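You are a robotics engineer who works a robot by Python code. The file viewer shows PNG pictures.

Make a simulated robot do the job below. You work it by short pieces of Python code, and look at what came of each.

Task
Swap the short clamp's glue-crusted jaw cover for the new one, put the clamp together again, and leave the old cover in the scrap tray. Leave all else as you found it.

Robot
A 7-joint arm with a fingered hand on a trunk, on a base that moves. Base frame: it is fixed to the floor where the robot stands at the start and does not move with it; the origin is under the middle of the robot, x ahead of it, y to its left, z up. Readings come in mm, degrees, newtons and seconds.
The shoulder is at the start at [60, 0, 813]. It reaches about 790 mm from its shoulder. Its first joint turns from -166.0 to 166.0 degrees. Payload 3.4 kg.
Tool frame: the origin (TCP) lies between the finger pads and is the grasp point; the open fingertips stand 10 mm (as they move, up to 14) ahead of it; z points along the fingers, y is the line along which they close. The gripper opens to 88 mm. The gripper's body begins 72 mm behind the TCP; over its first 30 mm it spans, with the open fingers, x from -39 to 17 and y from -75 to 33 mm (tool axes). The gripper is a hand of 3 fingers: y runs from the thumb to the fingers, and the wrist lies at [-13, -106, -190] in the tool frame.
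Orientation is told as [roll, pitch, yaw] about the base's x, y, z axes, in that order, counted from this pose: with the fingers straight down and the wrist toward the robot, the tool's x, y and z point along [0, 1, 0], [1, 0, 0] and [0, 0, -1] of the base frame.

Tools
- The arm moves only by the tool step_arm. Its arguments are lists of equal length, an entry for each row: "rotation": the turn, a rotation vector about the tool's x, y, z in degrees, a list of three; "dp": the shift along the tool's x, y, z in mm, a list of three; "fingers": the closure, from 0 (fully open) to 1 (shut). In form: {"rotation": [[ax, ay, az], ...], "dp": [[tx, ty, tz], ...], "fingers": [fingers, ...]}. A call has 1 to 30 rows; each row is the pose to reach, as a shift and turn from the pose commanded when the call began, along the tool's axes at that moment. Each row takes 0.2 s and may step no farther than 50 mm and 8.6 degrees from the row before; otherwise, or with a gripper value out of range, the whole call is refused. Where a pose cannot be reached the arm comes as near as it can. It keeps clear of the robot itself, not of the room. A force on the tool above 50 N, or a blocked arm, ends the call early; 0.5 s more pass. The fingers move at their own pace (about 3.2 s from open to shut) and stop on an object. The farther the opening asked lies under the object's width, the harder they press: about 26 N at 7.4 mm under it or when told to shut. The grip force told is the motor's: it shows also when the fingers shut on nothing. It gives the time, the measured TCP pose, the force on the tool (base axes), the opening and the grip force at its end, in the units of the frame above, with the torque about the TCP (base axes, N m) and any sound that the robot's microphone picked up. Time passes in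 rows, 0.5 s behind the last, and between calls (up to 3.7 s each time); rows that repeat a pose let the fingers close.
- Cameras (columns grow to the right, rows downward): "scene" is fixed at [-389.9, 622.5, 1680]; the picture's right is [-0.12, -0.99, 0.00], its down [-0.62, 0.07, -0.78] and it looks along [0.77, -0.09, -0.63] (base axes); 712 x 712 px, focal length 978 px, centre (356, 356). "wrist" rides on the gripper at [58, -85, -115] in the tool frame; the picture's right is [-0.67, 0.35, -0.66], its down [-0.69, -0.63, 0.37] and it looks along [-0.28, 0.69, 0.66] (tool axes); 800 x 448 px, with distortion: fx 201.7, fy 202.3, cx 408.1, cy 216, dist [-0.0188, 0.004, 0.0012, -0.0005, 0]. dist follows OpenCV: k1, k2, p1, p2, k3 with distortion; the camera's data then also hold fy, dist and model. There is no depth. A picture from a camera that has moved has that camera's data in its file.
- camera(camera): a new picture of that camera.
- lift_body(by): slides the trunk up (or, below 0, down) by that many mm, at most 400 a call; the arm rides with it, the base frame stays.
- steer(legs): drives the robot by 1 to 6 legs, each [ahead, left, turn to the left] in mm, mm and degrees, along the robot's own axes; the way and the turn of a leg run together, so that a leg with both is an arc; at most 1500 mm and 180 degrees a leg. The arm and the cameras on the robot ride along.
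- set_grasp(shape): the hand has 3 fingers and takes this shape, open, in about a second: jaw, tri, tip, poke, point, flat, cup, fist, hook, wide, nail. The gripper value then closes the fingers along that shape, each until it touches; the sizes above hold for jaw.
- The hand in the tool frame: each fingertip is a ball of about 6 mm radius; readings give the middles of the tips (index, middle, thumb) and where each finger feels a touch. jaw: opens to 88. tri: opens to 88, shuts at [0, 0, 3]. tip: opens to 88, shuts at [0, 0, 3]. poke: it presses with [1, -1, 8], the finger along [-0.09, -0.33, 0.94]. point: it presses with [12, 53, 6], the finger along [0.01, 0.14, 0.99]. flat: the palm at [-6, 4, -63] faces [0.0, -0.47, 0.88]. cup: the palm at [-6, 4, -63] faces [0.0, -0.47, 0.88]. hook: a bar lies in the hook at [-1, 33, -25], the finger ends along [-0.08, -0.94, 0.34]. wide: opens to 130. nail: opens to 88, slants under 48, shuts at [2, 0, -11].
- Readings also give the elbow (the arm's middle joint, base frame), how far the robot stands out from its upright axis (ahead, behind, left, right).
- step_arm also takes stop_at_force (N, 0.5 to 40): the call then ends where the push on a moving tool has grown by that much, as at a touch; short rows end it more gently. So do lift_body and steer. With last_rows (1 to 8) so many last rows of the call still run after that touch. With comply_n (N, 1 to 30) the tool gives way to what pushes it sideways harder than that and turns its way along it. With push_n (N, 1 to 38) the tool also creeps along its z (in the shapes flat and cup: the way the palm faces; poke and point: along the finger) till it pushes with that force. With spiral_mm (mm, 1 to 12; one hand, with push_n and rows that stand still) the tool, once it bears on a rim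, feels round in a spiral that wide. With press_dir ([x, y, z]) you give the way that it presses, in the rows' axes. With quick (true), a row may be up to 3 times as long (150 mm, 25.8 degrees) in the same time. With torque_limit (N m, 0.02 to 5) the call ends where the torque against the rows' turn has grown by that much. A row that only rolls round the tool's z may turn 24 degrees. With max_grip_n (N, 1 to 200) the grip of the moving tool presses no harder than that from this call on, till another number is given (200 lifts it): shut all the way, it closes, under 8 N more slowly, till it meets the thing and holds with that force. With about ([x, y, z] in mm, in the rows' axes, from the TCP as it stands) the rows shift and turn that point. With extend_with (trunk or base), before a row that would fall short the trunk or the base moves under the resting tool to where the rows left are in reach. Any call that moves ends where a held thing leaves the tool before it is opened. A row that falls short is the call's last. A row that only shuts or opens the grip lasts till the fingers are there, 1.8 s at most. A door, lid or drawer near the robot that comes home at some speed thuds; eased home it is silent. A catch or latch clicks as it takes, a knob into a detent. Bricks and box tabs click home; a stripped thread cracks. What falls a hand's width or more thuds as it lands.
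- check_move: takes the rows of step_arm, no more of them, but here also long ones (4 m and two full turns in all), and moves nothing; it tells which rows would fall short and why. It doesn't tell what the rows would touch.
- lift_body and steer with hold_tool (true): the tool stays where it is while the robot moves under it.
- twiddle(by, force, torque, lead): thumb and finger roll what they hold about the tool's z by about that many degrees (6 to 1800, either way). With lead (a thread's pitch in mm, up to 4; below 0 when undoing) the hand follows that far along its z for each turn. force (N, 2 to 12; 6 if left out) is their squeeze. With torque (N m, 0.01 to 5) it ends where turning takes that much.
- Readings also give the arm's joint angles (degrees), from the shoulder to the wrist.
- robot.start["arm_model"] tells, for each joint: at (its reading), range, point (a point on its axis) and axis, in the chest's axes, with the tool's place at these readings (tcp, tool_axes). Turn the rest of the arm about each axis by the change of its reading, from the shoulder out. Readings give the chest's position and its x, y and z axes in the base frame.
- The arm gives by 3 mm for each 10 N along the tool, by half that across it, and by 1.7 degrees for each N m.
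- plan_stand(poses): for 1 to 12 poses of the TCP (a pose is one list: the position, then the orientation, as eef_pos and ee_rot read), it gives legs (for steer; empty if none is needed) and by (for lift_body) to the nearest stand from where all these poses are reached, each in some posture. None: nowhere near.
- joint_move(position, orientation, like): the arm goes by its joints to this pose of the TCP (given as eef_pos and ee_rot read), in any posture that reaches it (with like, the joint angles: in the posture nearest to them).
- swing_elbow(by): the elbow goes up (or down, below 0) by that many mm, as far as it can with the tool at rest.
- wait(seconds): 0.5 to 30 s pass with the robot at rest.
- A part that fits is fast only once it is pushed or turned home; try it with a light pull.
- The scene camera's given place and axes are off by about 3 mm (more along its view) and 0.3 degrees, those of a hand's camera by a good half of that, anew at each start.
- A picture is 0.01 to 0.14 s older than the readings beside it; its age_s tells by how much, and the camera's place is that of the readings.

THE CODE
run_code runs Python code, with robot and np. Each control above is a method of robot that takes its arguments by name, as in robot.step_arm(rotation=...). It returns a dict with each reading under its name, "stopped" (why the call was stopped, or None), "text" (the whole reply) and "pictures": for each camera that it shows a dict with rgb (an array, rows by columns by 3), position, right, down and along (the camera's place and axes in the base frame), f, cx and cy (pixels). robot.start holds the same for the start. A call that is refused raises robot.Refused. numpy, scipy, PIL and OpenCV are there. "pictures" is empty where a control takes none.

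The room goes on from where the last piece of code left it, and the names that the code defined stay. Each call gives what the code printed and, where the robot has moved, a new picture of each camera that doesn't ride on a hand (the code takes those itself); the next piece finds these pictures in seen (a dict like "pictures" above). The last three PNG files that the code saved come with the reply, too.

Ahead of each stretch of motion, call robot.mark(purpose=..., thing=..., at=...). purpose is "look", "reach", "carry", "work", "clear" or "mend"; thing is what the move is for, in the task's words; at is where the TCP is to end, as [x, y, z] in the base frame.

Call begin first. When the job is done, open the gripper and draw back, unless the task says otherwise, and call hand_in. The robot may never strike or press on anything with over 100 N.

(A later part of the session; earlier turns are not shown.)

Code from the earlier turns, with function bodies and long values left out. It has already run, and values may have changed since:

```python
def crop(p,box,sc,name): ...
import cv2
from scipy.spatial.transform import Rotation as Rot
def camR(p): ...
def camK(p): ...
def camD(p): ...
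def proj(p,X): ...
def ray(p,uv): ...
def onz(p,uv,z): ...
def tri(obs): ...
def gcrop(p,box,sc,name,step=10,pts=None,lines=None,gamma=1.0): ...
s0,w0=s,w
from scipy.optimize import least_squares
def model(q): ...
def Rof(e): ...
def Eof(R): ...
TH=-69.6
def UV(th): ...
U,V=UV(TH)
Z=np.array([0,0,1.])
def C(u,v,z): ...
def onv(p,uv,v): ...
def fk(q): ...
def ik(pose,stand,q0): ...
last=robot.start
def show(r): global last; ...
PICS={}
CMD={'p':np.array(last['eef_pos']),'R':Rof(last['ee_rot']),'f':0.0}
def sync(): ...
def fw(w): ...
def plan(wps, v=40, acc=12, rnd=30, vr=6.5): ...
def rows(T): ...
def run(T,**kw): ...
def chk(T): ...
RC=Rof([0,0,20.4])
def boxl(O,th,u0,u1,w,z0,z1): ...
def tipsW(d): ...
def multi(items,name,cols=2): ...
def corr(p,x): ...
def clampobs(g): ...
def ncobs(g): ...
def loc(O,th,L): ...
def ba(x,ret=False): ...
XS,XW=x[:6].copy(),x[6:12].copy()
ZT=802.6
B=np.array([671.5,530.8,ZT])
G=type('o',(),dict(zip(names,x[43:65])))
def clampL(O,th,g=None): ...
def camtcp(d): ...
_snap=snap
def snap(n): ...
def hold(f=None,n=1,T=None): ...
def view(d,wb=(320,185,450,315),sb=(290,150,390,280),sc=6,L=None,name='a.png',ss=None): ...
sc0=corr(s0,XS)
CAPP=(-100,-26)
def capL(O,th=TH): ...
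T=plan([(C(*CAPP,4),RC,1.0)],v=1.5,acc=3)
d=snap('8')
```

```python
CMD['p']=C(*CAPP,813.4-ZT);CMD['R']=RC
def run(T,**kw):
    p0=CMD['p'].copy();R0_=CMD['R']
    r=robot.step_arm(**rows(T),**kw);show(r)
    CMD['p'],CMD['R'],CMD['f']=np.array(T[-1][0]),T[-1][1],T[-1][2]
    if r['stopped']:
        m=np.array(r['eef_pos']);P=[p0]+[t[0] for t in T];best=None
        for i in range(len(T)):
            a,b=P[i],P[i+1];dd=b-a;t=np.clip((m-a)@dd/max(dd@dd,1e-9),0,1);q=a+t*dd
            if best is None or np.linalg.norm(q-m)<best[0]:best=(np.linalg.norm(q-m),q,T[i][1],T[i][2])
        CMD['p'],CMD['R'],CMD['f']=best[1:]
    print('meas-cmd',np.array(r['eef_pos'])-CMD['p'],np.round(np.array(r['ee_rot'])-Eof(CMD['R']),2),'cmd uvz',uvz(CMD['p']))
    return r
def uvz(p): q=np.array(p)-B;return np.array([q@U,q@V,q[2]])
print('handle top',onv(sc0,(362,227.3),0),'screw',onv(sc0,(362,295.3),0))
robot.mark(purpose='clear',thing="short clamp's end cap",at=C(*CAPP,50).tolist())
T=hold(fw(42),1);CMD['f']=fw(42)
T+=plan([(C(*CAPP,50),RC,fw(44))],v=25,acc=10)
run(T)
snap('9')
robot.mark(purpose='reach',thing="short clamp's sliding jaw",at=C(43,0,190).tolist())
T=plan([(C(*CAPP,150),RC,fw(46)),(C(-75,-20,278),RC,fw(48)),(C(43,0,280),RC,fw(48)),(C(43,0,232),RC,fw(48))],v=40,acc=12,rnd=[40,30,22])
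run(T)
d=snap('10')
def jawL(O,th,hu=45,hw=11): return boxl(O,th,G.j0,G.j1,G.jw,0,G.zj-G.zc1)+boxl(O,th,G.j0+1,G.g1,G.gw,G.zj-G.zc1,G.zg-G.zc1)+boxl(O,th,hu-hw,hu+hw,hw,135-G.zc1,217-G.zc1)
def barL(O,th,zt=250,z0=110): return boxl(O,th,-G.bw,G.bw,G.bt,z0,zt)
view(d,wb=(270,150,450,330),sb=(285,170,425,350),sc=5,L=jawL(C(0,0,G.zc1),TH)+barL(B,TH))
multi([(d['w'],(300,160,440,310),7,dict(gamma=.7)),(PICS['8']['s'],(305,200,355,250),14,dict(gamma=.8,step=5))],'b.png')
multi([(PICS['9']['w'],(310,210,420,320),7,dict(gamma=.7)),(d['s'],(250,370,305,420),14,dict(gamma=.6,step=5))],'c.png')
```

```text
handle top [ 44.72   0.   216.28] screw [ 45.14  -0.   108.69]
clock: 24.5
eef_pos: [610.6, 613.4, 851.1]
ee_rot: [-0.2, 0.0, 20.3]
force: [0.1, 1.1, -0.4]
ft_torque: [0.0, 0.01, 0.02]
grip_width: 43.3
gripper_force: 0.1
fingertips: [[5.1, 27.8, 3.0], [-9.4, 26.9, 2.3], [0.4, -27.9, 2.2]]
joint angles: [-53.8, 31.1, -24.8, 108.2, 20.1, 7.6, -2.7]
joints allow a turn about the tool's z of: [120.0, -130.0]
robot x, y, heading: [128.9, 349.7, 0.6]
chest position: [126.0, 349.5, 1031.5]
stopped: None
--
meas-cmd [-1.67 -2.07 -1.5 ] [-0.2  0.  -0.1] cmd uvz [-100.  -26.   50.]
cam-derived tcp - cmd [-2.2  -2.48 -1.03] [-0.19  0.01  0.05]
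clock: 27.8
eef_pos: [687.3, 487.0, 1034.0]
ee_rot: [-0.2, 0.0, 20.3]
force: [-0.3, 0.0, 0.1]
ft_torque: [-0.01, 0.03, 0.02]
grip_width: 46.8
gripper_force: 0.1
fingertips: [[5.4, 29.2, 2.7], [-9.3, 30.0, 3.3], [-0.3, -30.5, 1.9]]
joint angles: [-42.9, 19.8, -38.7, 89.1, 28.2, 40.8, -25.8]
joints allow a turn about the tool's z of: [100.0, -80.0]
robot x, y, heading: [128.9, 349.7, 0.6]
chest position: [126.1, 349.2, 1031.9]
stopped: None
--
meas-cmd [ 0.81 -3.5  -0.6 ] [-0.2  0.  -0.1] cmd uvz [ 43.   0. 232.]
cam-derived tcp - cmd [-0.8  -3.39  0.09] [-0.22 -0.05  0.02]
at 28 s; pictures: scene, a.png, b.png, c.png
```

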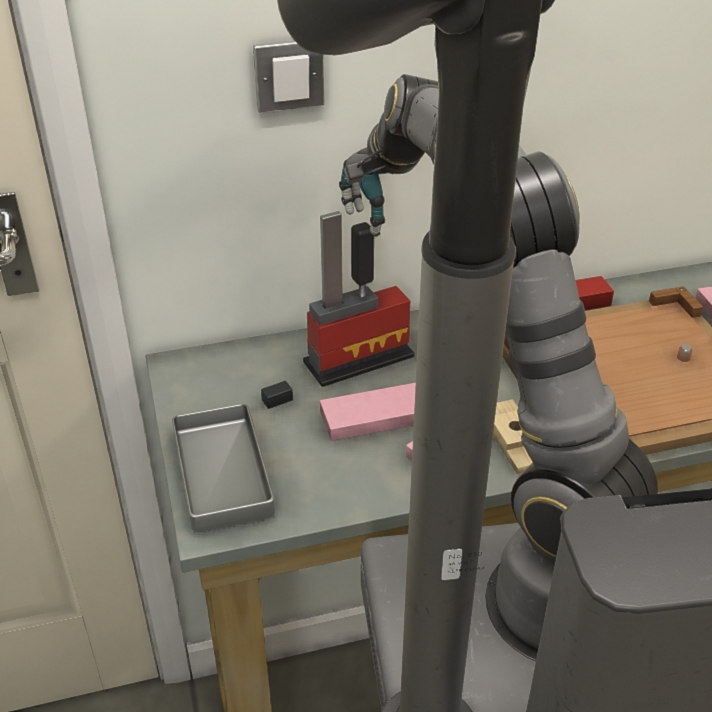

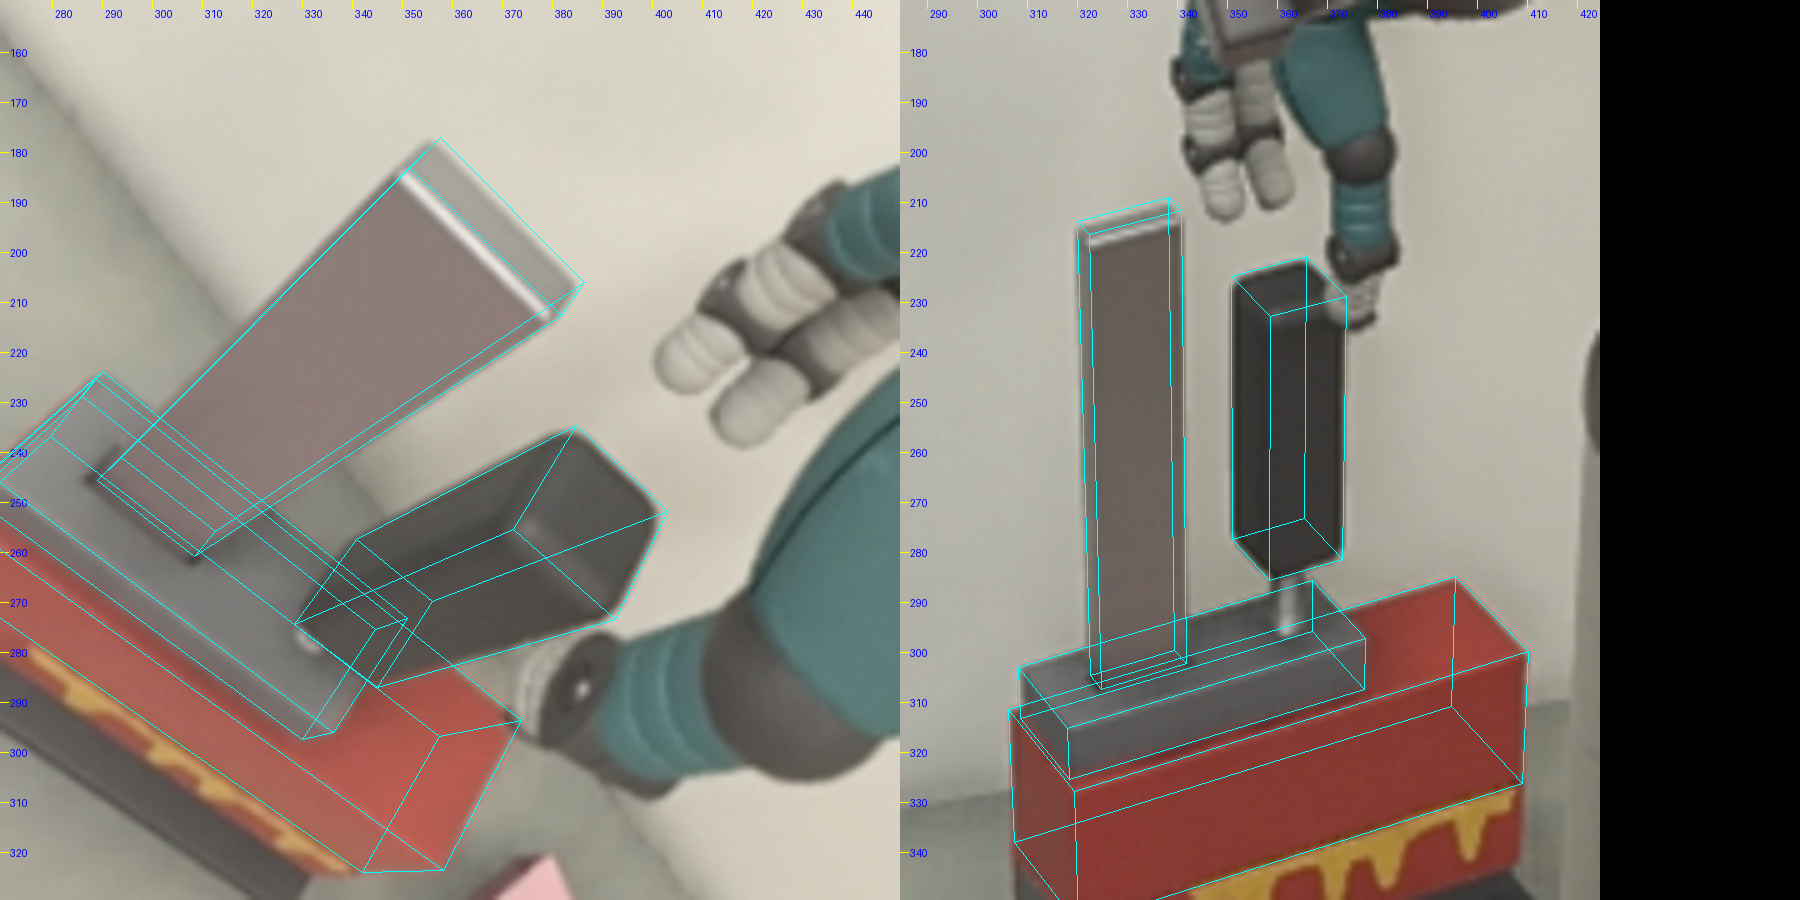

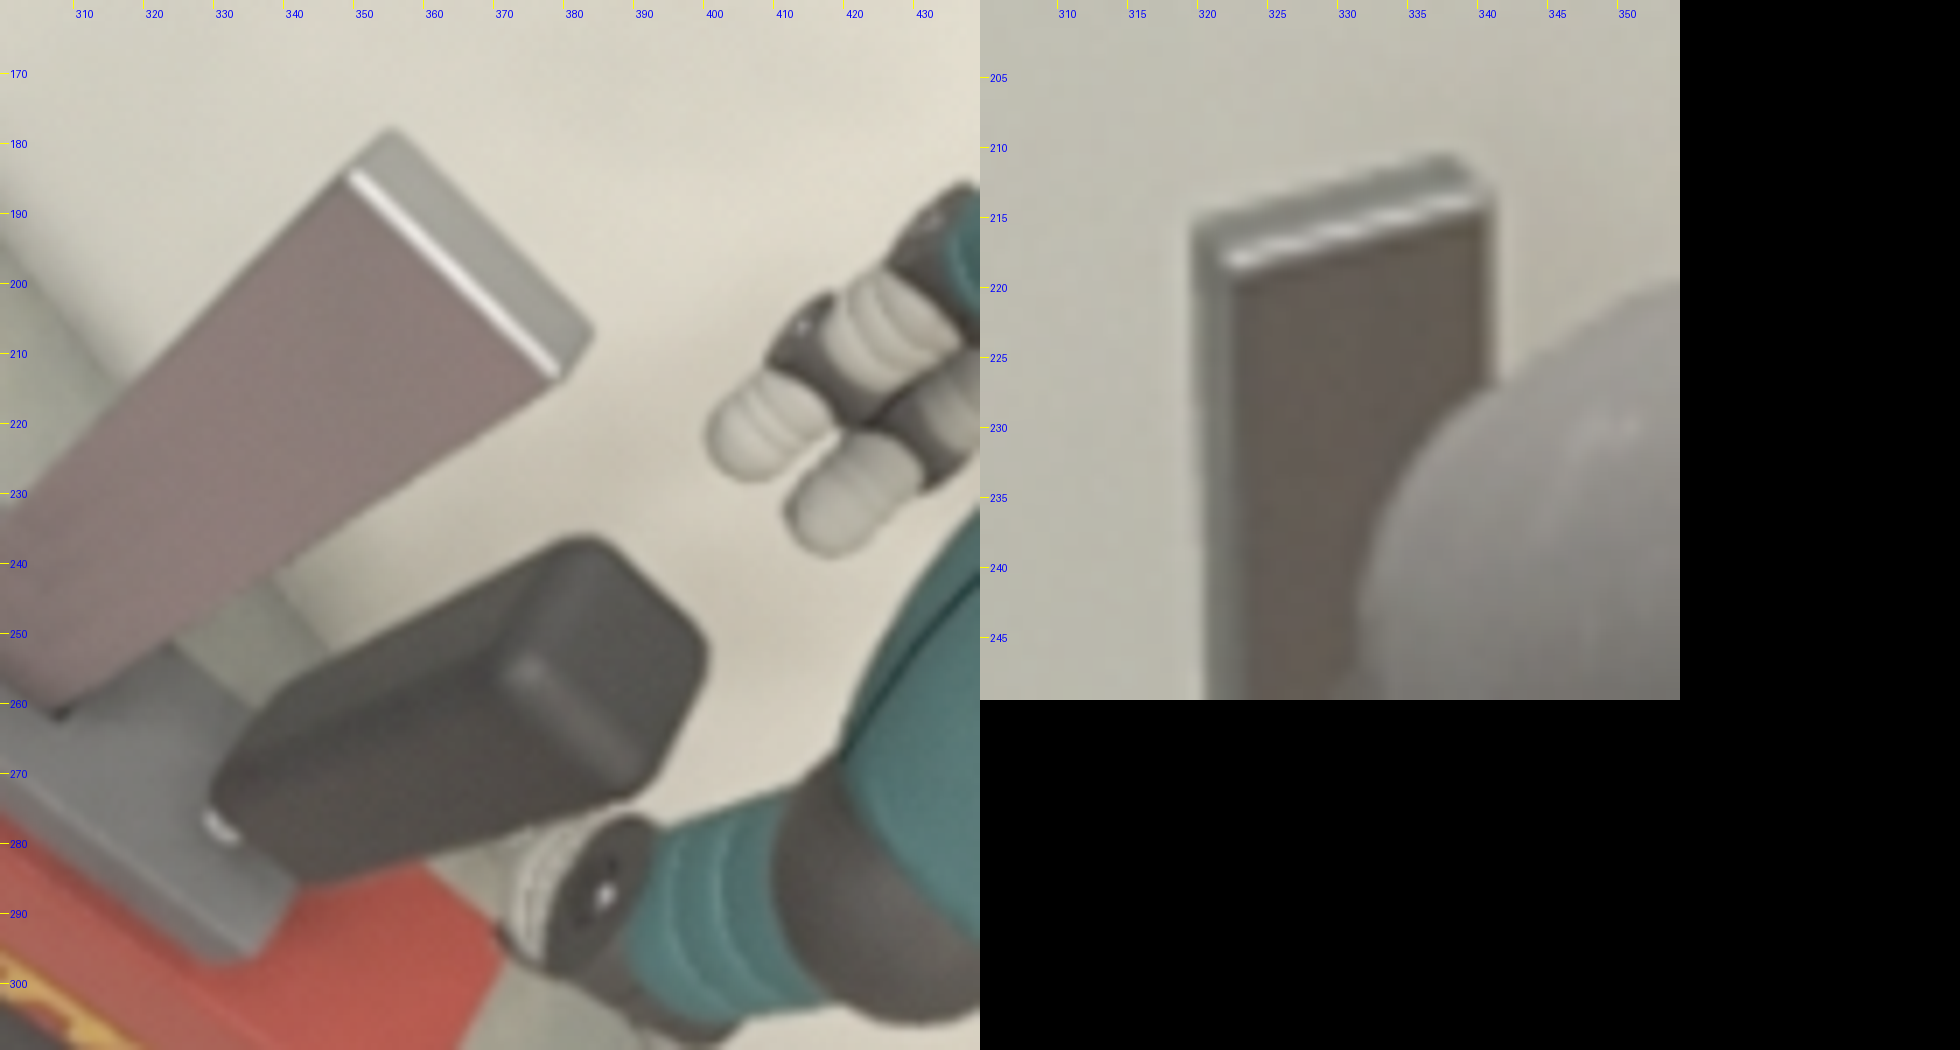

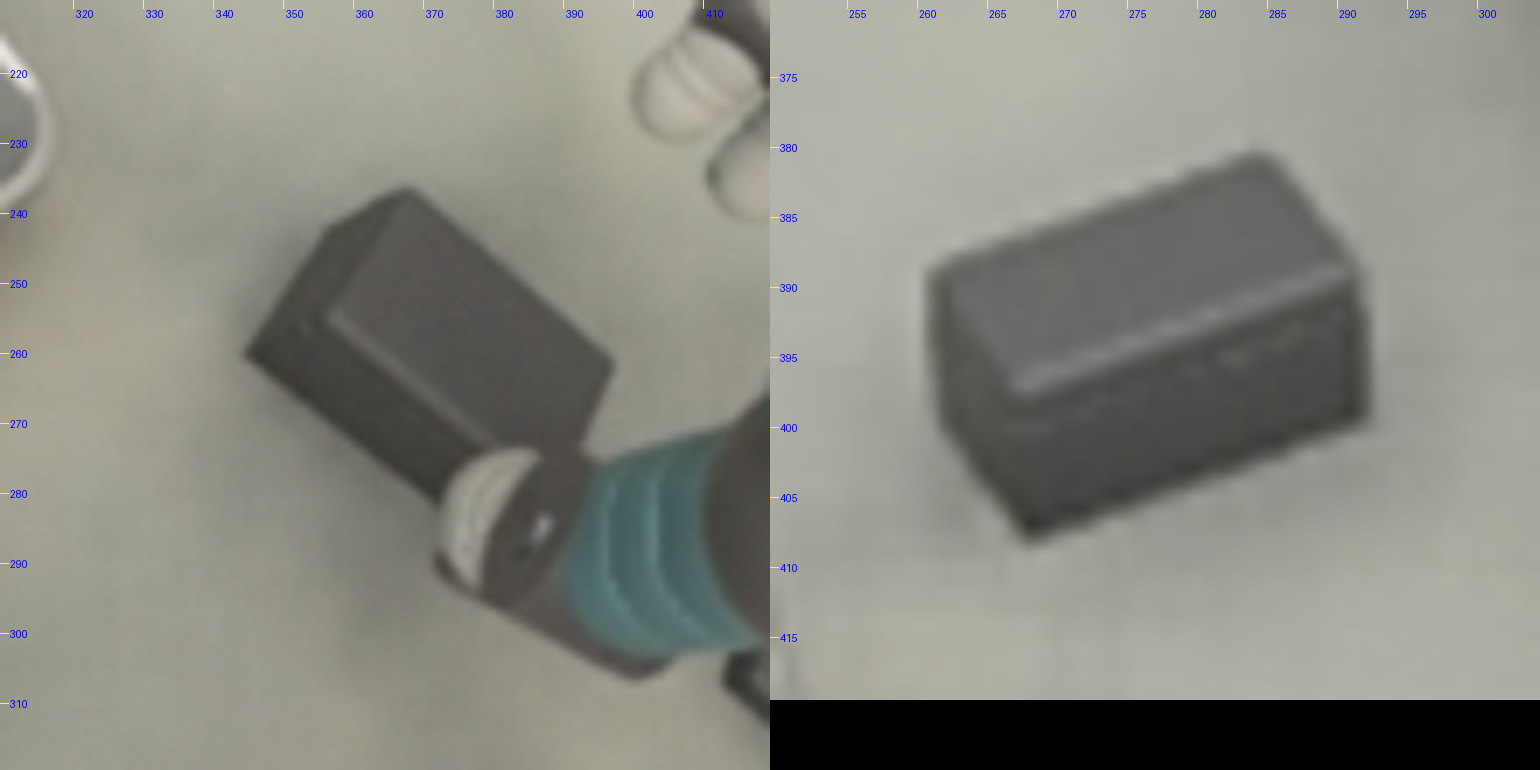

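```python
from scipy.ndimage import map_coordinates,gaussian_filter1d
def frame(O,th,a=0,b=0):
    # a: roll about U (deg), b: pitch about V
    U_,V_=UV(th);return np.array(O,float),np.array([U_,V_,Z]).T@Rot.from_rotvec([a,b,0],degrees=True).as_matrix()
EDG=[(ax,s1,s2) for ax in range(3) for s1 in (0,1) for s2 in (0,1)]
def edgepts(box,e,ts,cp):
    (O,R),lo,hi,r=box;ax,s1,s2=e;a1,a2=[k for k in range(3) if k!=ax]
    P=np.zeros((len(ts),3));P[:,ax]=lo[ax]+ts*(hi[ax]-lo[ax]);P[:,a1]=hi[a1]-r if s1 else lo[a1]+r;P[:,a2]=hi[a2]-r if s2 else lo[a2]+r
    out=np.zeros(3);out[a1]=2*s1-1;out[a2]=2*s2-1
    c=R.T@(cp-O);n=np.cross(P-c,np.eye(3)[ax]);n/=np.linalg.norm(n,axis=1)[:,None];n*=np.sign(n@out)[:,None]
    f1=(c-P[0])[a1]*out[a1]>0;f2=(c-P[0])[a2]*out[a2]>0
    return O+(P+r*n)@R.T,f1!=f2,R[:,ax]
def hidden(X,cp,boxes,skip):
    h=np.zeros(len(X),bool)
    for i,((O,R),lo,hi,r) in enumerate(boxes):
        if i==skip:continue
        c=R.T@(cp-O);D=(X-O)@R-c;lo_=np.array(lo)+.3;hi_=np.array(hi)-.3
        t1=(lo_-c)/D;t2=(hi_-c)/D;tn=np.minimum(t1,t2).max(1);tf=np.maximum(t1,t2).min(1)
        h|=(tn<tf)&(tn<1-1.5/np.linalg.norm(D,axis=1))
    return h
def handmask(d,c,fingers=True):
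    cam=d[c+'c'];m=np.zeros(cam['rgb'].shape[:2],np.uint8);t=proj(cam,tipsW(d));I=lambda p:(int(p[0]),int(p[1]))
    if c=='w':
        cv2.line(m,I(t[2]+[3,1]),I(t[2]+[25,3]),1,34);cv2.line(m,I(t[2]+[22,4]),(432,272),1,46);cv2.line(m,(447,262),(490,245),1,70);m[170:,470:]=1
        if fingers:
            cv2.line(m,I(t[0]),(436,195),1,24);cv2.line(m,I(t[1]),(450,205),1,24)
    else:
        R=Rof(d['e']);k=proj(cam,d['p']+np.array([[0,-32,-50],[0,-40,-100],[0,25,-60]])@R.T)
        cv2.line(m,I(t[2]),I(k[0]),1,19);cv2.line(m,I(k[0]),I(k[1]),1,30)
        if fingers:
            for q in t[:2]:cv2.line(m,I(q),I(k[2]),1,14)
        m[:,414:515]=1
    return m
def match(cam,boxes,mask,rad=3,use=None,thr=5,sp=2.5):
    img=cam['rgb'].astype(float);M=[]
    for bi,box in enumerate(boxes):
        if use is not None and bi not in use: continue
        for e in EDG:
            X,sil,dr=edgepts(box,e,np.array([0,1.]),cam['position'])
            if not sil or ((X-cam['position'])@cam['along']).min()<20: continue
            uv=proj(cam,X);Lp=np.linalg.norm(uv[1]-uv[0]);m=min(.45,2/max(Lp,1e-3)+box[3]/(box[2][e[0]]-box[1][e[0]]))
            if Lp<5:continue
            ts=np.linspace(m,1-m,int(np.clip(Lp*(1-2*m)/sp,1,30)));X,_,_=edgepts(box,e,ts,cam['position'])
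            uv=proj(cam,X);tg=proj(cam,X+dr*.5)-uv;tg/=np.linalg.norm(tg,axis=1)[:,None];nn=tg[:,::-1]*[1,-1]
            ok=~hidden(X,cam['position'],boxes,bi)&(uv[:,0]>5)&(uv[:,1]>5)&(uv[:,0]<img.shape[1]-6)&(uv[:,1]<img.shape[0]-6)
            keep=[];tgt=[]
            for j in np.where(ok)[0]:
                if mask is not None and mask[int(round(uv[j,1])),int(round(uv[j,0]))]:continue
                s_=np.arange(-rad-1,rad+1.01,.25);q=uv[j]+s_[:,None,None]*nn[j]+np.array([-1,0,1])[None,:,None]*tg[j]
                pr=np.stack([map_coordinates(img[...,k],[q[...,1],q[...,0]],order=1).mean(1) for k in range(3)],1)
                g=np.linalg.norm(gaussian_filter1d(pr,2,axis=0,order=1),axis=1)*4
                pk=[k for k in range(4,len(g)-4) if g[k]>=g[k-1] and g[k]>g[k+1] and g[k]>thr]
                if not pk:continue
                k=max(pk,key=lambda k:g[k]*np.exp(-(s_[k]/rad)**2));off=s_[k]+.25*.5*(g[k-1]-g[k+1])/(g[k-1]-2*g[k]+g[k+1])
                keep.append(j);tgt.append(uv[j]+off*nn[j])
            if keep:M.append((bi,e,ts[keep],np.array(tgt),nn[keep]))
    return M
def fproj(p,X):
    c=(X-p['position'])@np.array([p['right'],p['down'],p['along']]).T;x=c[:,0]/c[:,2];y=c[:,1]/c[:,2]
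    if 'dist' in p:
        k1,k2,p1,p2,_=p['dist'];r2=x*x+y*y;f=1+k1*r2+k2*r2*r2;x,y=x*f+2*p1*x*y+p2*(r2+2*x*x),y*f+p1*(r2+2*y*y)+2*p2*x*y
    return np.c_[p['f']*x+p['cx'],p.get('fy',p['f'])*y+p['cy']]
def eres(cam,boxes,M):
    if not M:return np.zeros(0)
    X=np.concatenate([edgepts(boxes[bi],e,ts,cam['position'])[0] for bi,e,ts,_,_ in M])
    r=((fproj(cam,X)-np.concatenate([m[3] for m in M]))*np.concatenate([m[4] for m in M])).sum(1)
    return np.sign(r)*np.sqrt(np.log1p((r/.5)**2))*.7
def fit(x0,views,prior,rads=(3,2,1.5)):
    # views(x) -> list of (cam, boxes, mask, use)
    x=np.array(x0,float)
    for rad in rads:
        Ms=[match(c,b,m,rad,u) for c,b,m,u in views(x)]
        r=least_squares(lambda x:np.concatenate([eres(c,b,M) for (c,b,m,u),M in zip(views(x),Ms)]+[prior(x)]),x,max_nfev=15);x=r.x
    sd=np.sqrt(np.diag(np.linalg.pinv(r.jac.T@r.jac)))
    print('n',[sum(len(m[2]) for m in M) for M in Ms],'rms',np.sqrt(np.mean(r.fun**2)).round(2));return x,sd,Ms
D=dict(fl0=-33,fl1=113.4,fw=30.9,fh=6.2,j0=-29.4,j1=109.3,jw=20.6,zc0=19.3,zc1=47.6,zj=93.1,g0=-28,g1=61,gw=15.4,zg=110.3,bw=12.5,bt=4,zb=248.5,cw=18.6,ct=10.3,zk0=235.1,ch=19.5,hu=45,hw=11,h0=135,h1=217,r=1.)
def NS(D):return type('o',(),D)
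def bFoot(F,g):return [(F,(g.fl0,-g.fw,0),(g.fl1,g.fw,g.fh),g.r)]
def bBar(F,g):return [(F,(-g.bw,-g.bt,40),(g.bw,g.bt,g.zb),g.r)]
def bCover(F,g,z=0):return [(F,(g.j0,-g.jw,z+g.zc0-g.zc1),(g.j1,g.jw,z),.6)]   # origin: slot centre on top face
def bJaw(F,g,z=0):
    o=z-g.zc1;return [(F,(g.j0,-g.jw,z),(g.j1,g.jw,g.zj+o),g.r),(F,(g.g0,-g.gw,g.zj+o),(g.g1,g.gw,g.zg+o),g.r),(F,(g.hu-g.hw,-g.hw,g.h0+o),(g.hu+g.hw,g.hw,g.h1+o),4)]
def bCap(F,g,z=0):return [(F,(-g.cw,-g.ct,z),(g.cw,g.ct,z+g.ch),g.r)]
for k,d in PICS.items(): d['wc']=corr(d['w'],XW);d['sc']=corr(d['s'],XS)
VW=[('0','s',1),('10','s',0),('3','w',1),('4','w',1),('5','w',1),('9','w',0),('10','w',0)]
MK={(k,c):handmask(PICS[k],c) for k,c,_ in VW};MK[('0','s')]=None
dn=list(D)
def views(x):
    g=NS(dict(zip(dn,x[:len(dn)])));y=x[len(dn):];F=frame(B+y[:3],TH+y[3]);out=[]
    for i,(k,c,cap) in enumerate(VW):
        cam=corr(PICS[k][c],XS+y[4:10] if c=='s' else XW+y[10+6*(i-2):16+6*(i-2)])
        out.append((cam,bFoot(F,g)+bBar(F,g)+bCover(F,g,g.zc1)+bJaw(F,g,g.zc1)+(bCap(F,g,g.zk0) if cap else []),MK[(k,c)],None))
    return out
x0=np.r_[list(D.values()),np.zeros(10+30)]
sg=np.r_[np.ones(len(dn))*1.5,3,3,1,1,1,1,2,.05,.05,.1,np.tile([.6,.6,.6,.1,.1,.1],5)]
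xe,sd,Ms=fit(x0,views,lambda x:(x-x0)/sg)
print({k:(round(a,1),round(b,2)) for k,a,b in zip(dn,xe.tolist(),sd.tolist())});y=xe[len(dn):];print(y[:4],y[4:10]);print(y[10:].reshape(-1,6))
def drawfit(cam,boxes,M):
    L=[]
    for bi,b in enumerate(boxes):
        for e in EDG:
            X,sil,_=edgepts(b,e,np.linspace(0,1,30),cam['position'])
            if sil:
                ok=~hidden(X,cam['position'],boxes,bi)&((X-cam['position'])@cam['along']>20);uv=proj(cam,X)
                L+=[uv[j:j+2] for j in range(29) if ok[j] and ok[j+1]]
    return dict(lines=L,pts=np.concatenate([m[3] for m in M]) if M else None,gamma=.7)
vv=views(xe)
multi([(vv[6][0],(240,165,410,335),5,drawfit(vv[6][0],vv[6][1],Ms[6])),(vv[1][0],(285,195,425,395),4.5,drawfit(vv[1][0],vv[1][1],Ms[1]))],'a.png')
```

```text
n [300, 278, 177, 262, 267, 35, 283] rms 0.31
{'fl0': (-33.7, 0.21), 'fl1': (113.7, 0.5), 'fw': (31.8, 0.19), 'fh': (7.6, 0.68), 'j0': (-30.0, 0.18), 'j1': (109.5, 0.28), 'jw': (21.2, 0.16), 'zc0': (19.6, 0.33), 'zc1': (48.0, 0.29), 'zj': (93.6, 0.31), 'g0': (-27.6, 0.23), 'g1': (61.7, 0.31), 'gw': (16.0, 0.16), 'zg': (111.0, 0.4), 'bw': (13.2, 0.14), 'bt': (4.6, 0.36), 'zb': (248.6, 0.52), 'cw': (18.7, 0.19), 'ct': (10.9, 0.24), 'zk0': (234.6, 0.47), 'ch': (20.6, 0.58), 'hu': (44.8, 0.14), 'hw': (12.1, 0.06), 'h0': (134.8, 0.5), 'h1': (218.1, 0.43), 'r': (1.6, 0.35)}
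[-0.36  0.25 -0.06 -0.11] [ 0.01 -0.11  0.36  0.01 -0.01 -0.01]
[[ 0.12  0.07 -0.1  -0.03  0.01 -0.  ]
 [ 0.14  0.19 -0.12 -0.05  0.06 -0.04]
 [-0.28 -0.11 -0.01 -0.02 -0.01 -0.  ]
 [ 0.28 -0.27 -0.01  0.02  0.02 -0.02]
 [-0.27  0.13  0.21  0.01  0.06 -0.05]]
at 28 s; pictures: a.png
```

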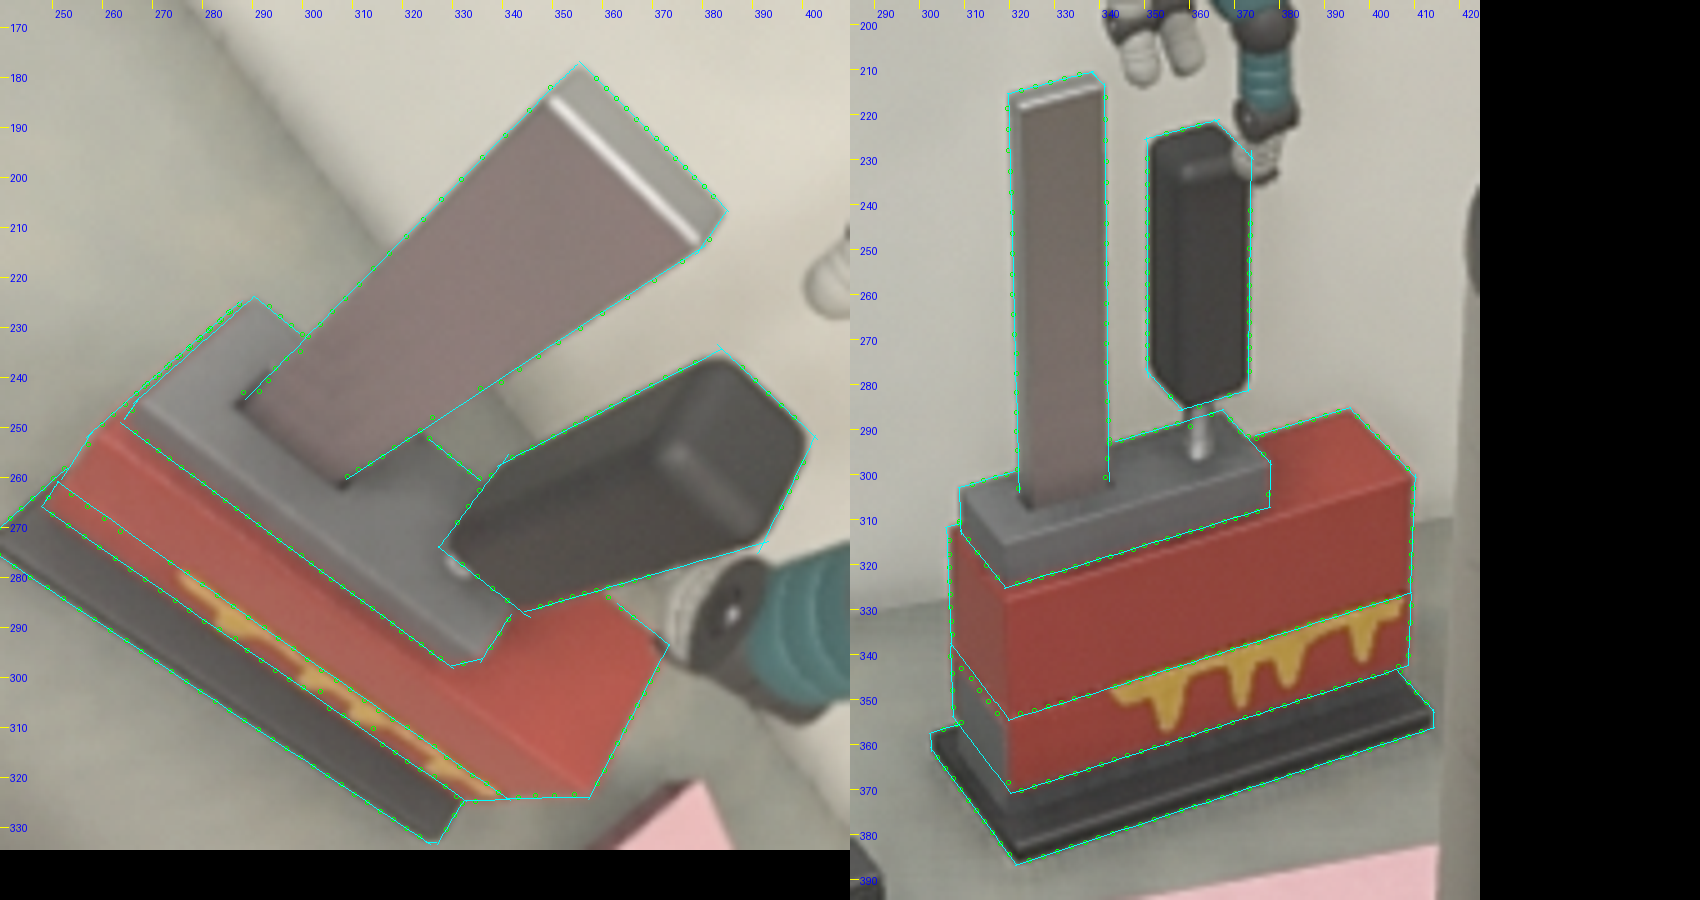

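```python
D=dict(zip(dn,xe[:len(dn)]));g=NS(D);B=B+y[:3];TH=TH+y[3];U,V=UV(TH);XS=XS+y[4:10];ZT=B[2]
PM=np.mean([Rof(d['e']).T@(d['w']['position']-d['p']) for d in PICS.values()],0)
RM=Rot.from_matrix([Rof(d['e']).T@camR(d['w']).T for d in PICS.values()]).mean().as_matrix();print(PM)
def best(d): return (camtcp(d)[0]+d['p'])/2
def snap(n):
    d=_snap(n);d['cmd']=(CMD['p'].copy(),CMD['R'].copy());d['wc']=corr(d['w'],XW);d['sc']=corr(d['s'],XS)
    p,e=camtcp(d);print('uvz read',uvz(d['p']),'cam',uvz(p),e,'F uvz',uvz(B+np.array(last.get('mean force',last['force']))));return d
d=PICS['10'];print(uvz(best(d)))
tgt=CMD['p']+C(42.4,-0.4,192)-best(d)
robot.mark(purpose='reach',thing="short clamp's sliding jaw",at=C(42.4,-0.4,192).tolist())
T=plan([(tgt,RC,fw(36))],v=18,acc=8)
for w_ in (32,28,24,20): T+=hold(fw(w_),1,T)
T+=hold(1.0,3,T)
run(T)
d=snap('11')
view(d,wb=(300,130,480,310),sb=(285,170,425,350),sc=5,L=jawL(C(0,0,G.zc1),TH)+barL(B,TH,248.6))
```

```text
[  57.21  -84.98 -115.11]
[ 46.51  -0.71 231.77]
clock: 30.9
eef_pos: [682.3, 492.4, 994.1]
ee_rot: [-0.1, 0.0, 20.3]
force: [0.2, 0.9, -0.5]
mean force: [0.49, 0.17, -0.04]
ft_torque: [0.01, 0.02, 0.06]
grip_width: 22.2
gripper_force: 25.8
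fingertips: [[2.5, 17.2, 3.3], [-9.9, 17.7, 2.8], [0.2, -15.0, 0.5]]
touch: [[2.9, 14.7, 2.8], [-10.2, 13.9, 3.1], [-1.0, -10.5, 1.1]]
joint angles: [-42.2, 21.1, -36.0, 94.5, 30.9, 34.2, -28.3]
joints allow a turn about the tool's z of: [110.0, -90.0]
robot x, y, heading: [128.9, 349.7, 0.6]
chest position: [126.1, 349.4, 1031.9]
stopped: None
--
meas-cmd [-3.05 -2.06 -0.73] [-0.1  0.  -0.1] cmd uvz [ 39.25   0.64 192.3 ]
uvz read [ 40.12  -2.94 191.56] cam [ 39.44  -2.03 191.05] [-0.08  0.05 20.32] F uvz [ 0.01  0.52 -0.04]
at 31 s; pictures: scene, a.png
```

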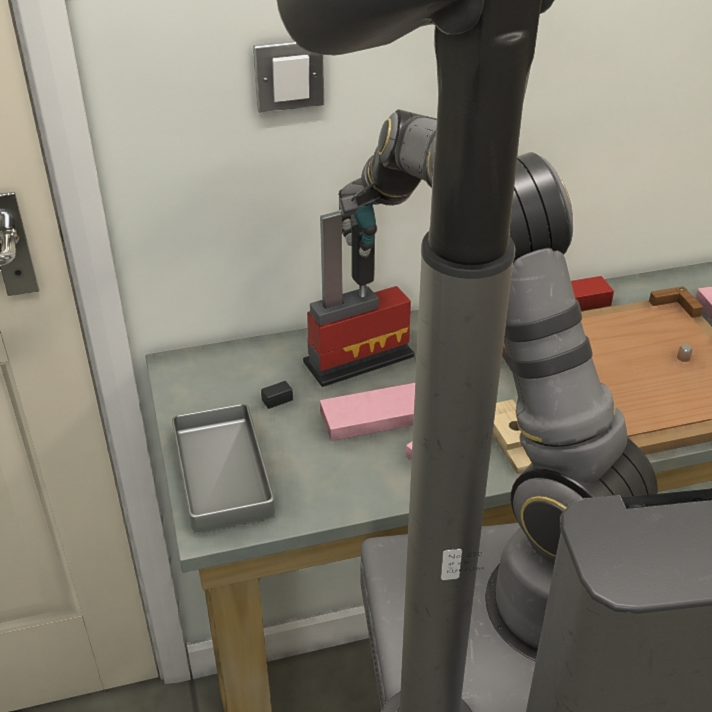

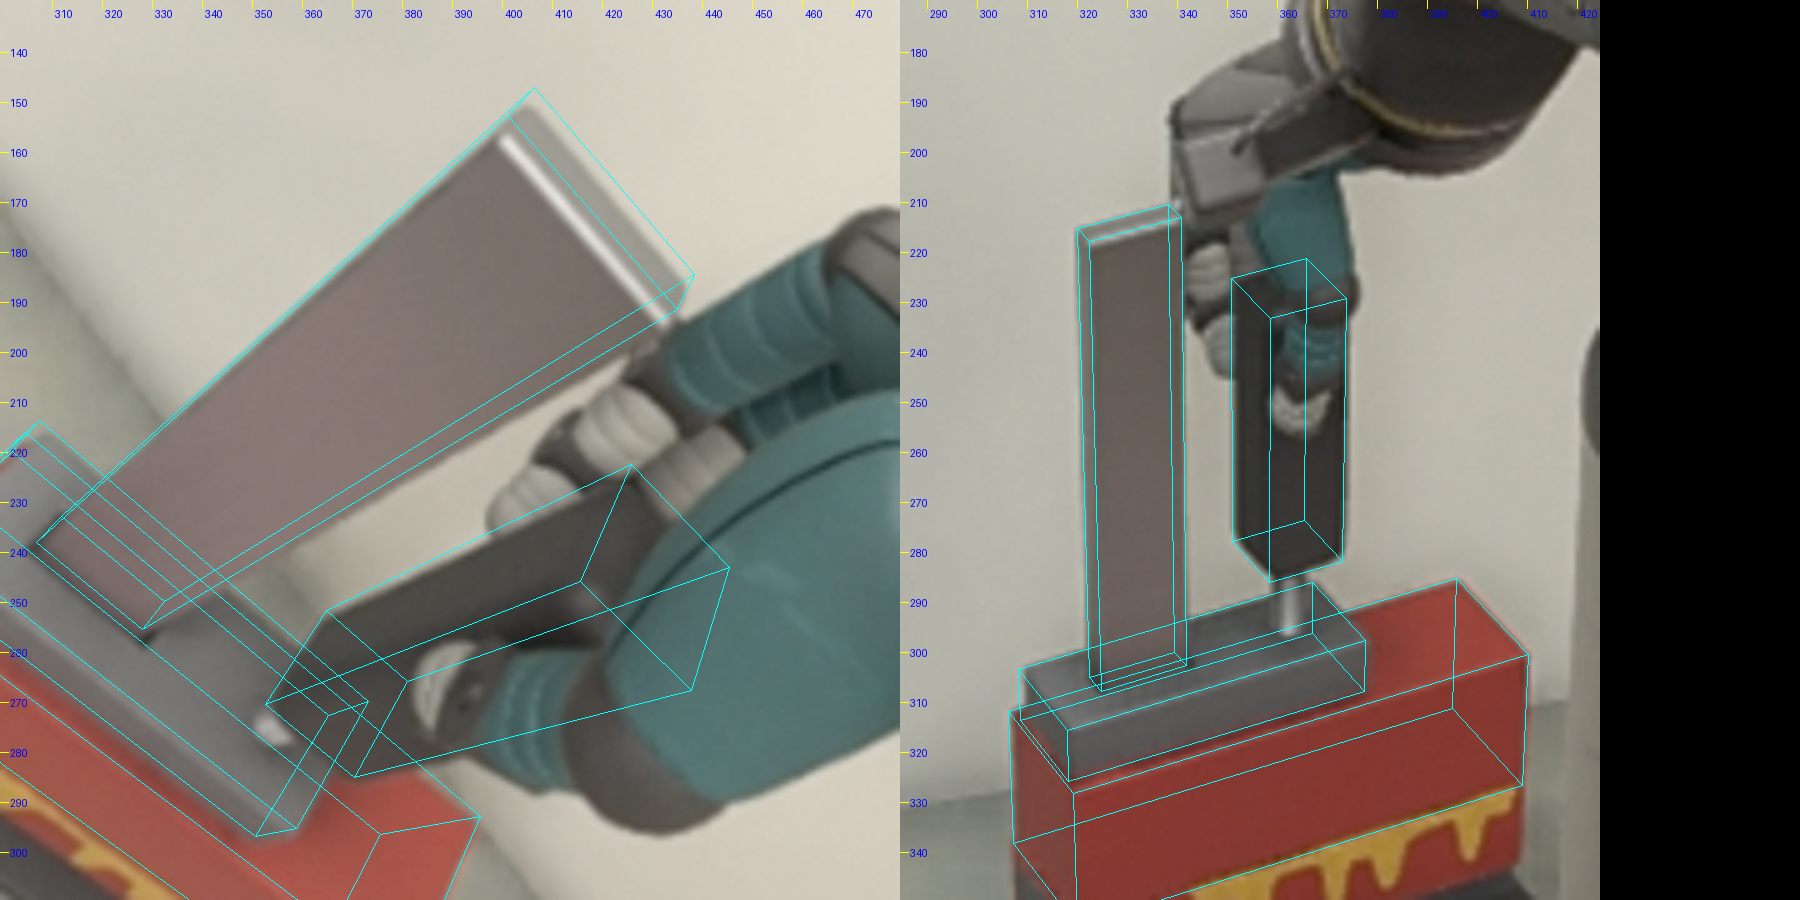

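```python
def truetool(cam):
    # tool pose from a corrected wrist camera
    Rg=Rot.from_rotvec(np.radians(XW[3:])).as_matrix()@camR(cam);pg=cam['position']-Rg.T@XW[:3];R=Rg.T@RM.T;return pg-R@PM,R
def camat(d,p,R):
    q=dict(d['w']);q['position']=p+R@PM;q['right'],q['down'],q['along']=(R@RM).T;return corr(q,XW)
def toolcam(d,x):
    return camat(d,best(d)+x[:3],Rof((d['e']+camtcp(d)[1])/2+x[3:6]))
FB=frame(B,TH)
def locate(d,boxes):
    m=handmask(d,'w');sg=np.array([.6,.6,.5,.08,.08,.08])
    x,sd,Ms=fit(np.zeros(6),lambda x:[(toolcam(d,x),boxes,m,None)],lambda x:x/sg,rads=(4,2,1.5))
    return best(d)+x[:3],(d['e']+camtcp(d)[1])/2+x[3:6],sd
d=PICS['11']
p,e,sd=locate(d,bFoot(FB,g)+bBar(FB,g)+bCover(FB,g,g.zc1)+bJaw(FB,g,g.zc1));print(uvz(p),e,sd)
for t in d['tips']: print(uvz(p+Rof(e)@t))
gcrop(d['w'],(370,195,450,300),10,'a.png',gamma=.55,pts=proj(d['wc'],tipsW(d)))
```

```text
n [279] rms 0.43
[ 38.52  -1.26 192.18] [-0.16  0.1  20.4 ] [0.18 0.08 0.17 0.05 0.06 0.06]
[ 35.99  15.92 188.84]
[ 48.39  16.45 189.37]
[ 38.34 -16.27 191.7 ]
at 31 s; pictures: a.png
```

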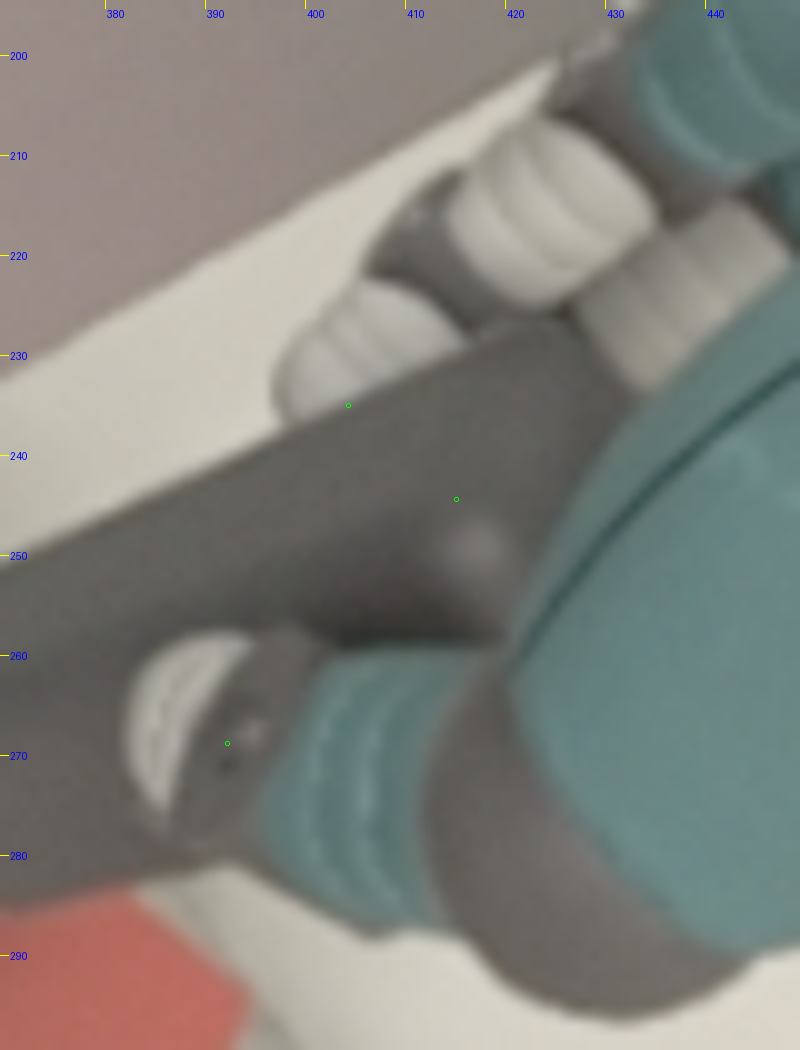

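```python
robot.mark(purpose='mend',thing="short clamp's sliding jaw",at=C(43,-0.8,192).tolist())
T=hold(fw(31),1)
T+=[(CMD['p']+U*a+V*a*.1,RC,fw(31)) for a in (1.5,3,3.8,4.2)]
run(T)
d=snap('12')
p,e,sd=locate(d,bFoot(FB,g)+bBar(FB,g)+bCover(FB,g,g.zc1)+bJaw(FB,g,g.zc1));print(uvz(p),e,sd)
if 41.3<uvz(p)[0]<44.3:
    run(hold(1.0,3))
    d=snap('13')
    p,e,sd=locate(d,bFoot(FB,g)+bBar(FB,g)+bCover(FB,g,g.zc1)+bJaw(FB,g,g.zc1));print(uvz(p),e,sd)
    for t in d['tips']: print(uvz(p+Rof(e)@t))
gcrop(d['w'],(370,195,450,300),10,'a.png',gamma=.55,pts=proj(d['wc'],tipsW(d)))
```

```text
clock: 32.9
eef_pos: [686.5, 487.8, 994.2]
ee_rot: [-0.1, 0.0, 20.3]
force: [0.8, 0.0, -0.2]
ft_torque: [0.01, 0.03, 0.02]
grip_width: 30.8
gripper_force: 0.0
fingertips: [[4.3, 21.2, 3.0], [-9.2, 22.1, 3.6], [-1.6, -22.4, 2.8]]
joint angles: [-41.1, 21.4, -35.7, 94.0, 31.5, 34.5, -29.3]
joints allow a turn about the tool's z of: [110.0, -90.0]
robot x, y, heading: [128.9, 349.7, 0.6]
chest position: [126.1, 349.2, 1031.9]
stopped: None
--
meas-cmd [-0.7  -2.86 -0.63] [-0.1  0.  -0.1] cmd uvz [ 43.45   1.06 192.3 ]
uvz read [ 45.89  -0.59 191.66] cam [ 45.75  -0.28 191.79] [-0.1  -0.02 20.24] F uvz [ 0.28  0.75 -0.2 ]
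n [276] rms 0.38
[ 44.54  -0.62 192.39] [-0.16  0.08 20.33] [0.17 0.07 0.17 0.05 0.05 0.06]
at 33 s; pictures: scene, a.png
```

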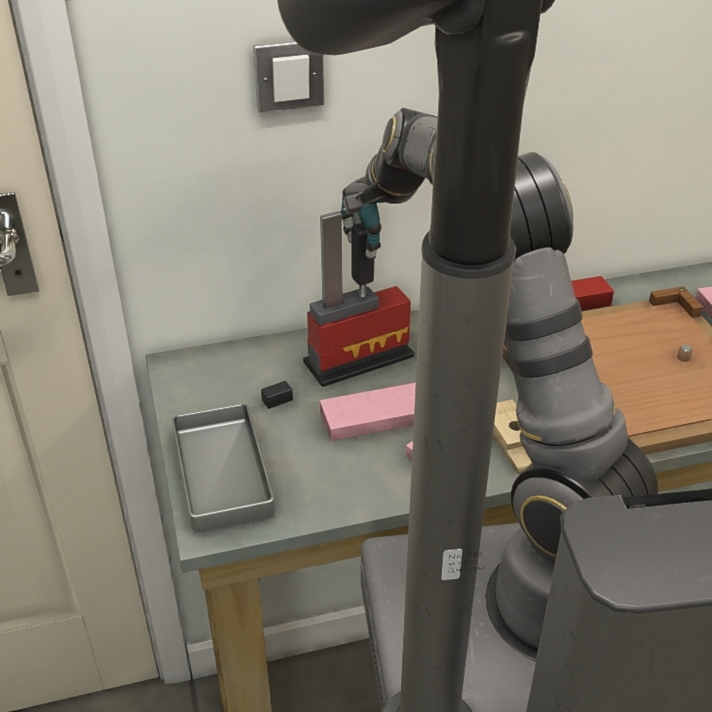

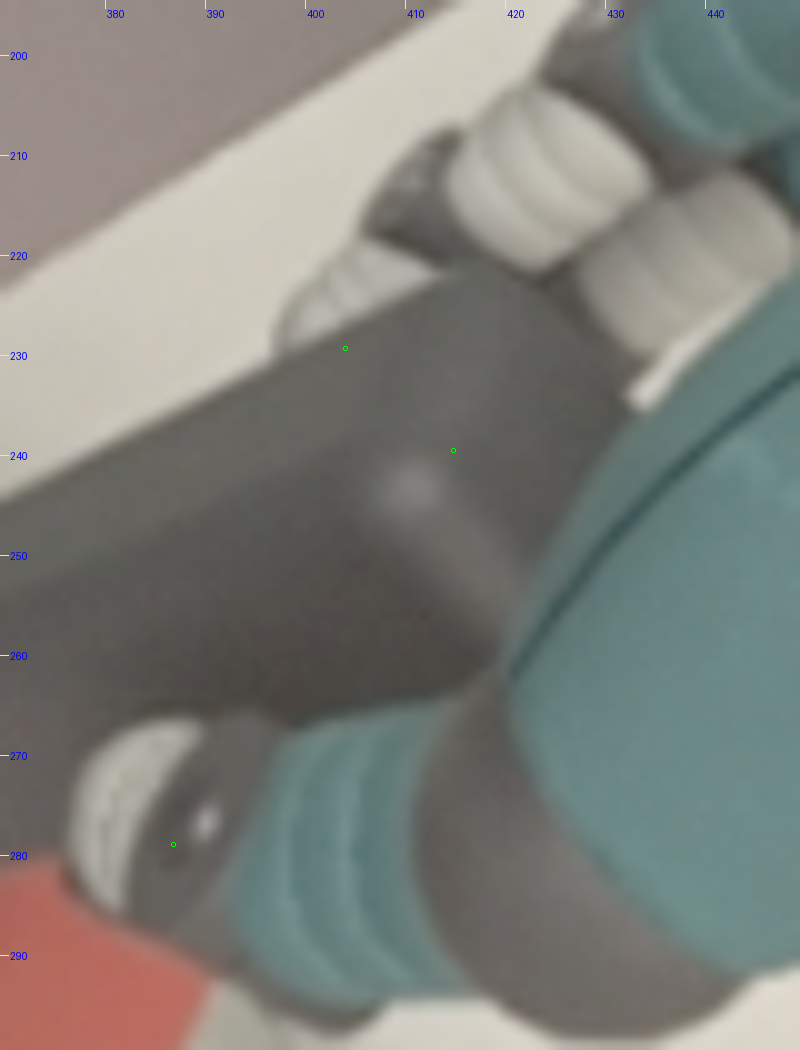

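```python
robot.mark(purpose='reach',thing="short clamp's sliding jaw",at=C(43,-0.8,192).tolist())
T=[(CMD['p']-U*1.0,RC,fw(31))]
T+=hold(1.0,3,T)
run(T)
d=snap('13')
p,e,sd=locate(d,bFoot(FB,g)+bBar(FB,g)+bCover(FB,g,g.zc1)+bJaw(FB,g,g.zc1));print(uvz(p),e,sd)
for t in d['tips']: print(uvz(p+Rof(e)@t))
gcrop(d['w'],(370,195,450,300),8,'a.png',gamma=.55,pts=proj(d['wc'],tipsW(d)))
```

```text
clock: 34.3
eef_pos: [687.2, 488.2, 995.2]
ee_rot: [0.0, -0.1, 20.2]
force: [2.1, -1.1, 0.5]
mean force: [0.66, -0.39, -0.32]
ft_torque: [0.03, -0.04, -0.13]
grip_width: 18.5
gripper_force: 26.0
fingertips: [[8.3, 15.5, 3.5], [-8.0, 17.2, 3.5], [0.6, -15.8, 1.4]]
touch: [[10.2, 13.3, 3.8], [-7.8, 13.9, 3.1], [0.5, -11.5, 1.8]]
joint angles: [-41.3, 21.4, -35.8, 93.9, 31.3, 34.4, -28.8]
joints allow a turn about the tool's z of: [110.0, -90.0]
robot x, y, heading: [128.9, 349.7, 0.6]
chest position: [126.4, 349.3, 1033.5]
stopped: None
--
meas-cmd [ 0.35 -3.4   0.37] [ 0.  -0.1 -0.2] cmd uvz [ 42.45   1.06 192.3 ]
uvz read [ 45.76   0.2  192.66] cam [ 45.26  -0.09 192.23] [-0.26 -0.08 20.23] F uvz [ 0.59  0.48 -0.32]
n [286] rms 0.44
[ 44.47  -0.03 193.14] [-0.22 -0.09 20.13] [0.18 0.09 0.17 0.05 0.06 0.06]
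[ 36.23  15.5  189.64]
[ 52.53  17.15 189.7 ]
[ 43.83 -15.83 191.72]
at 34 s; pictures: scene, a.png
```

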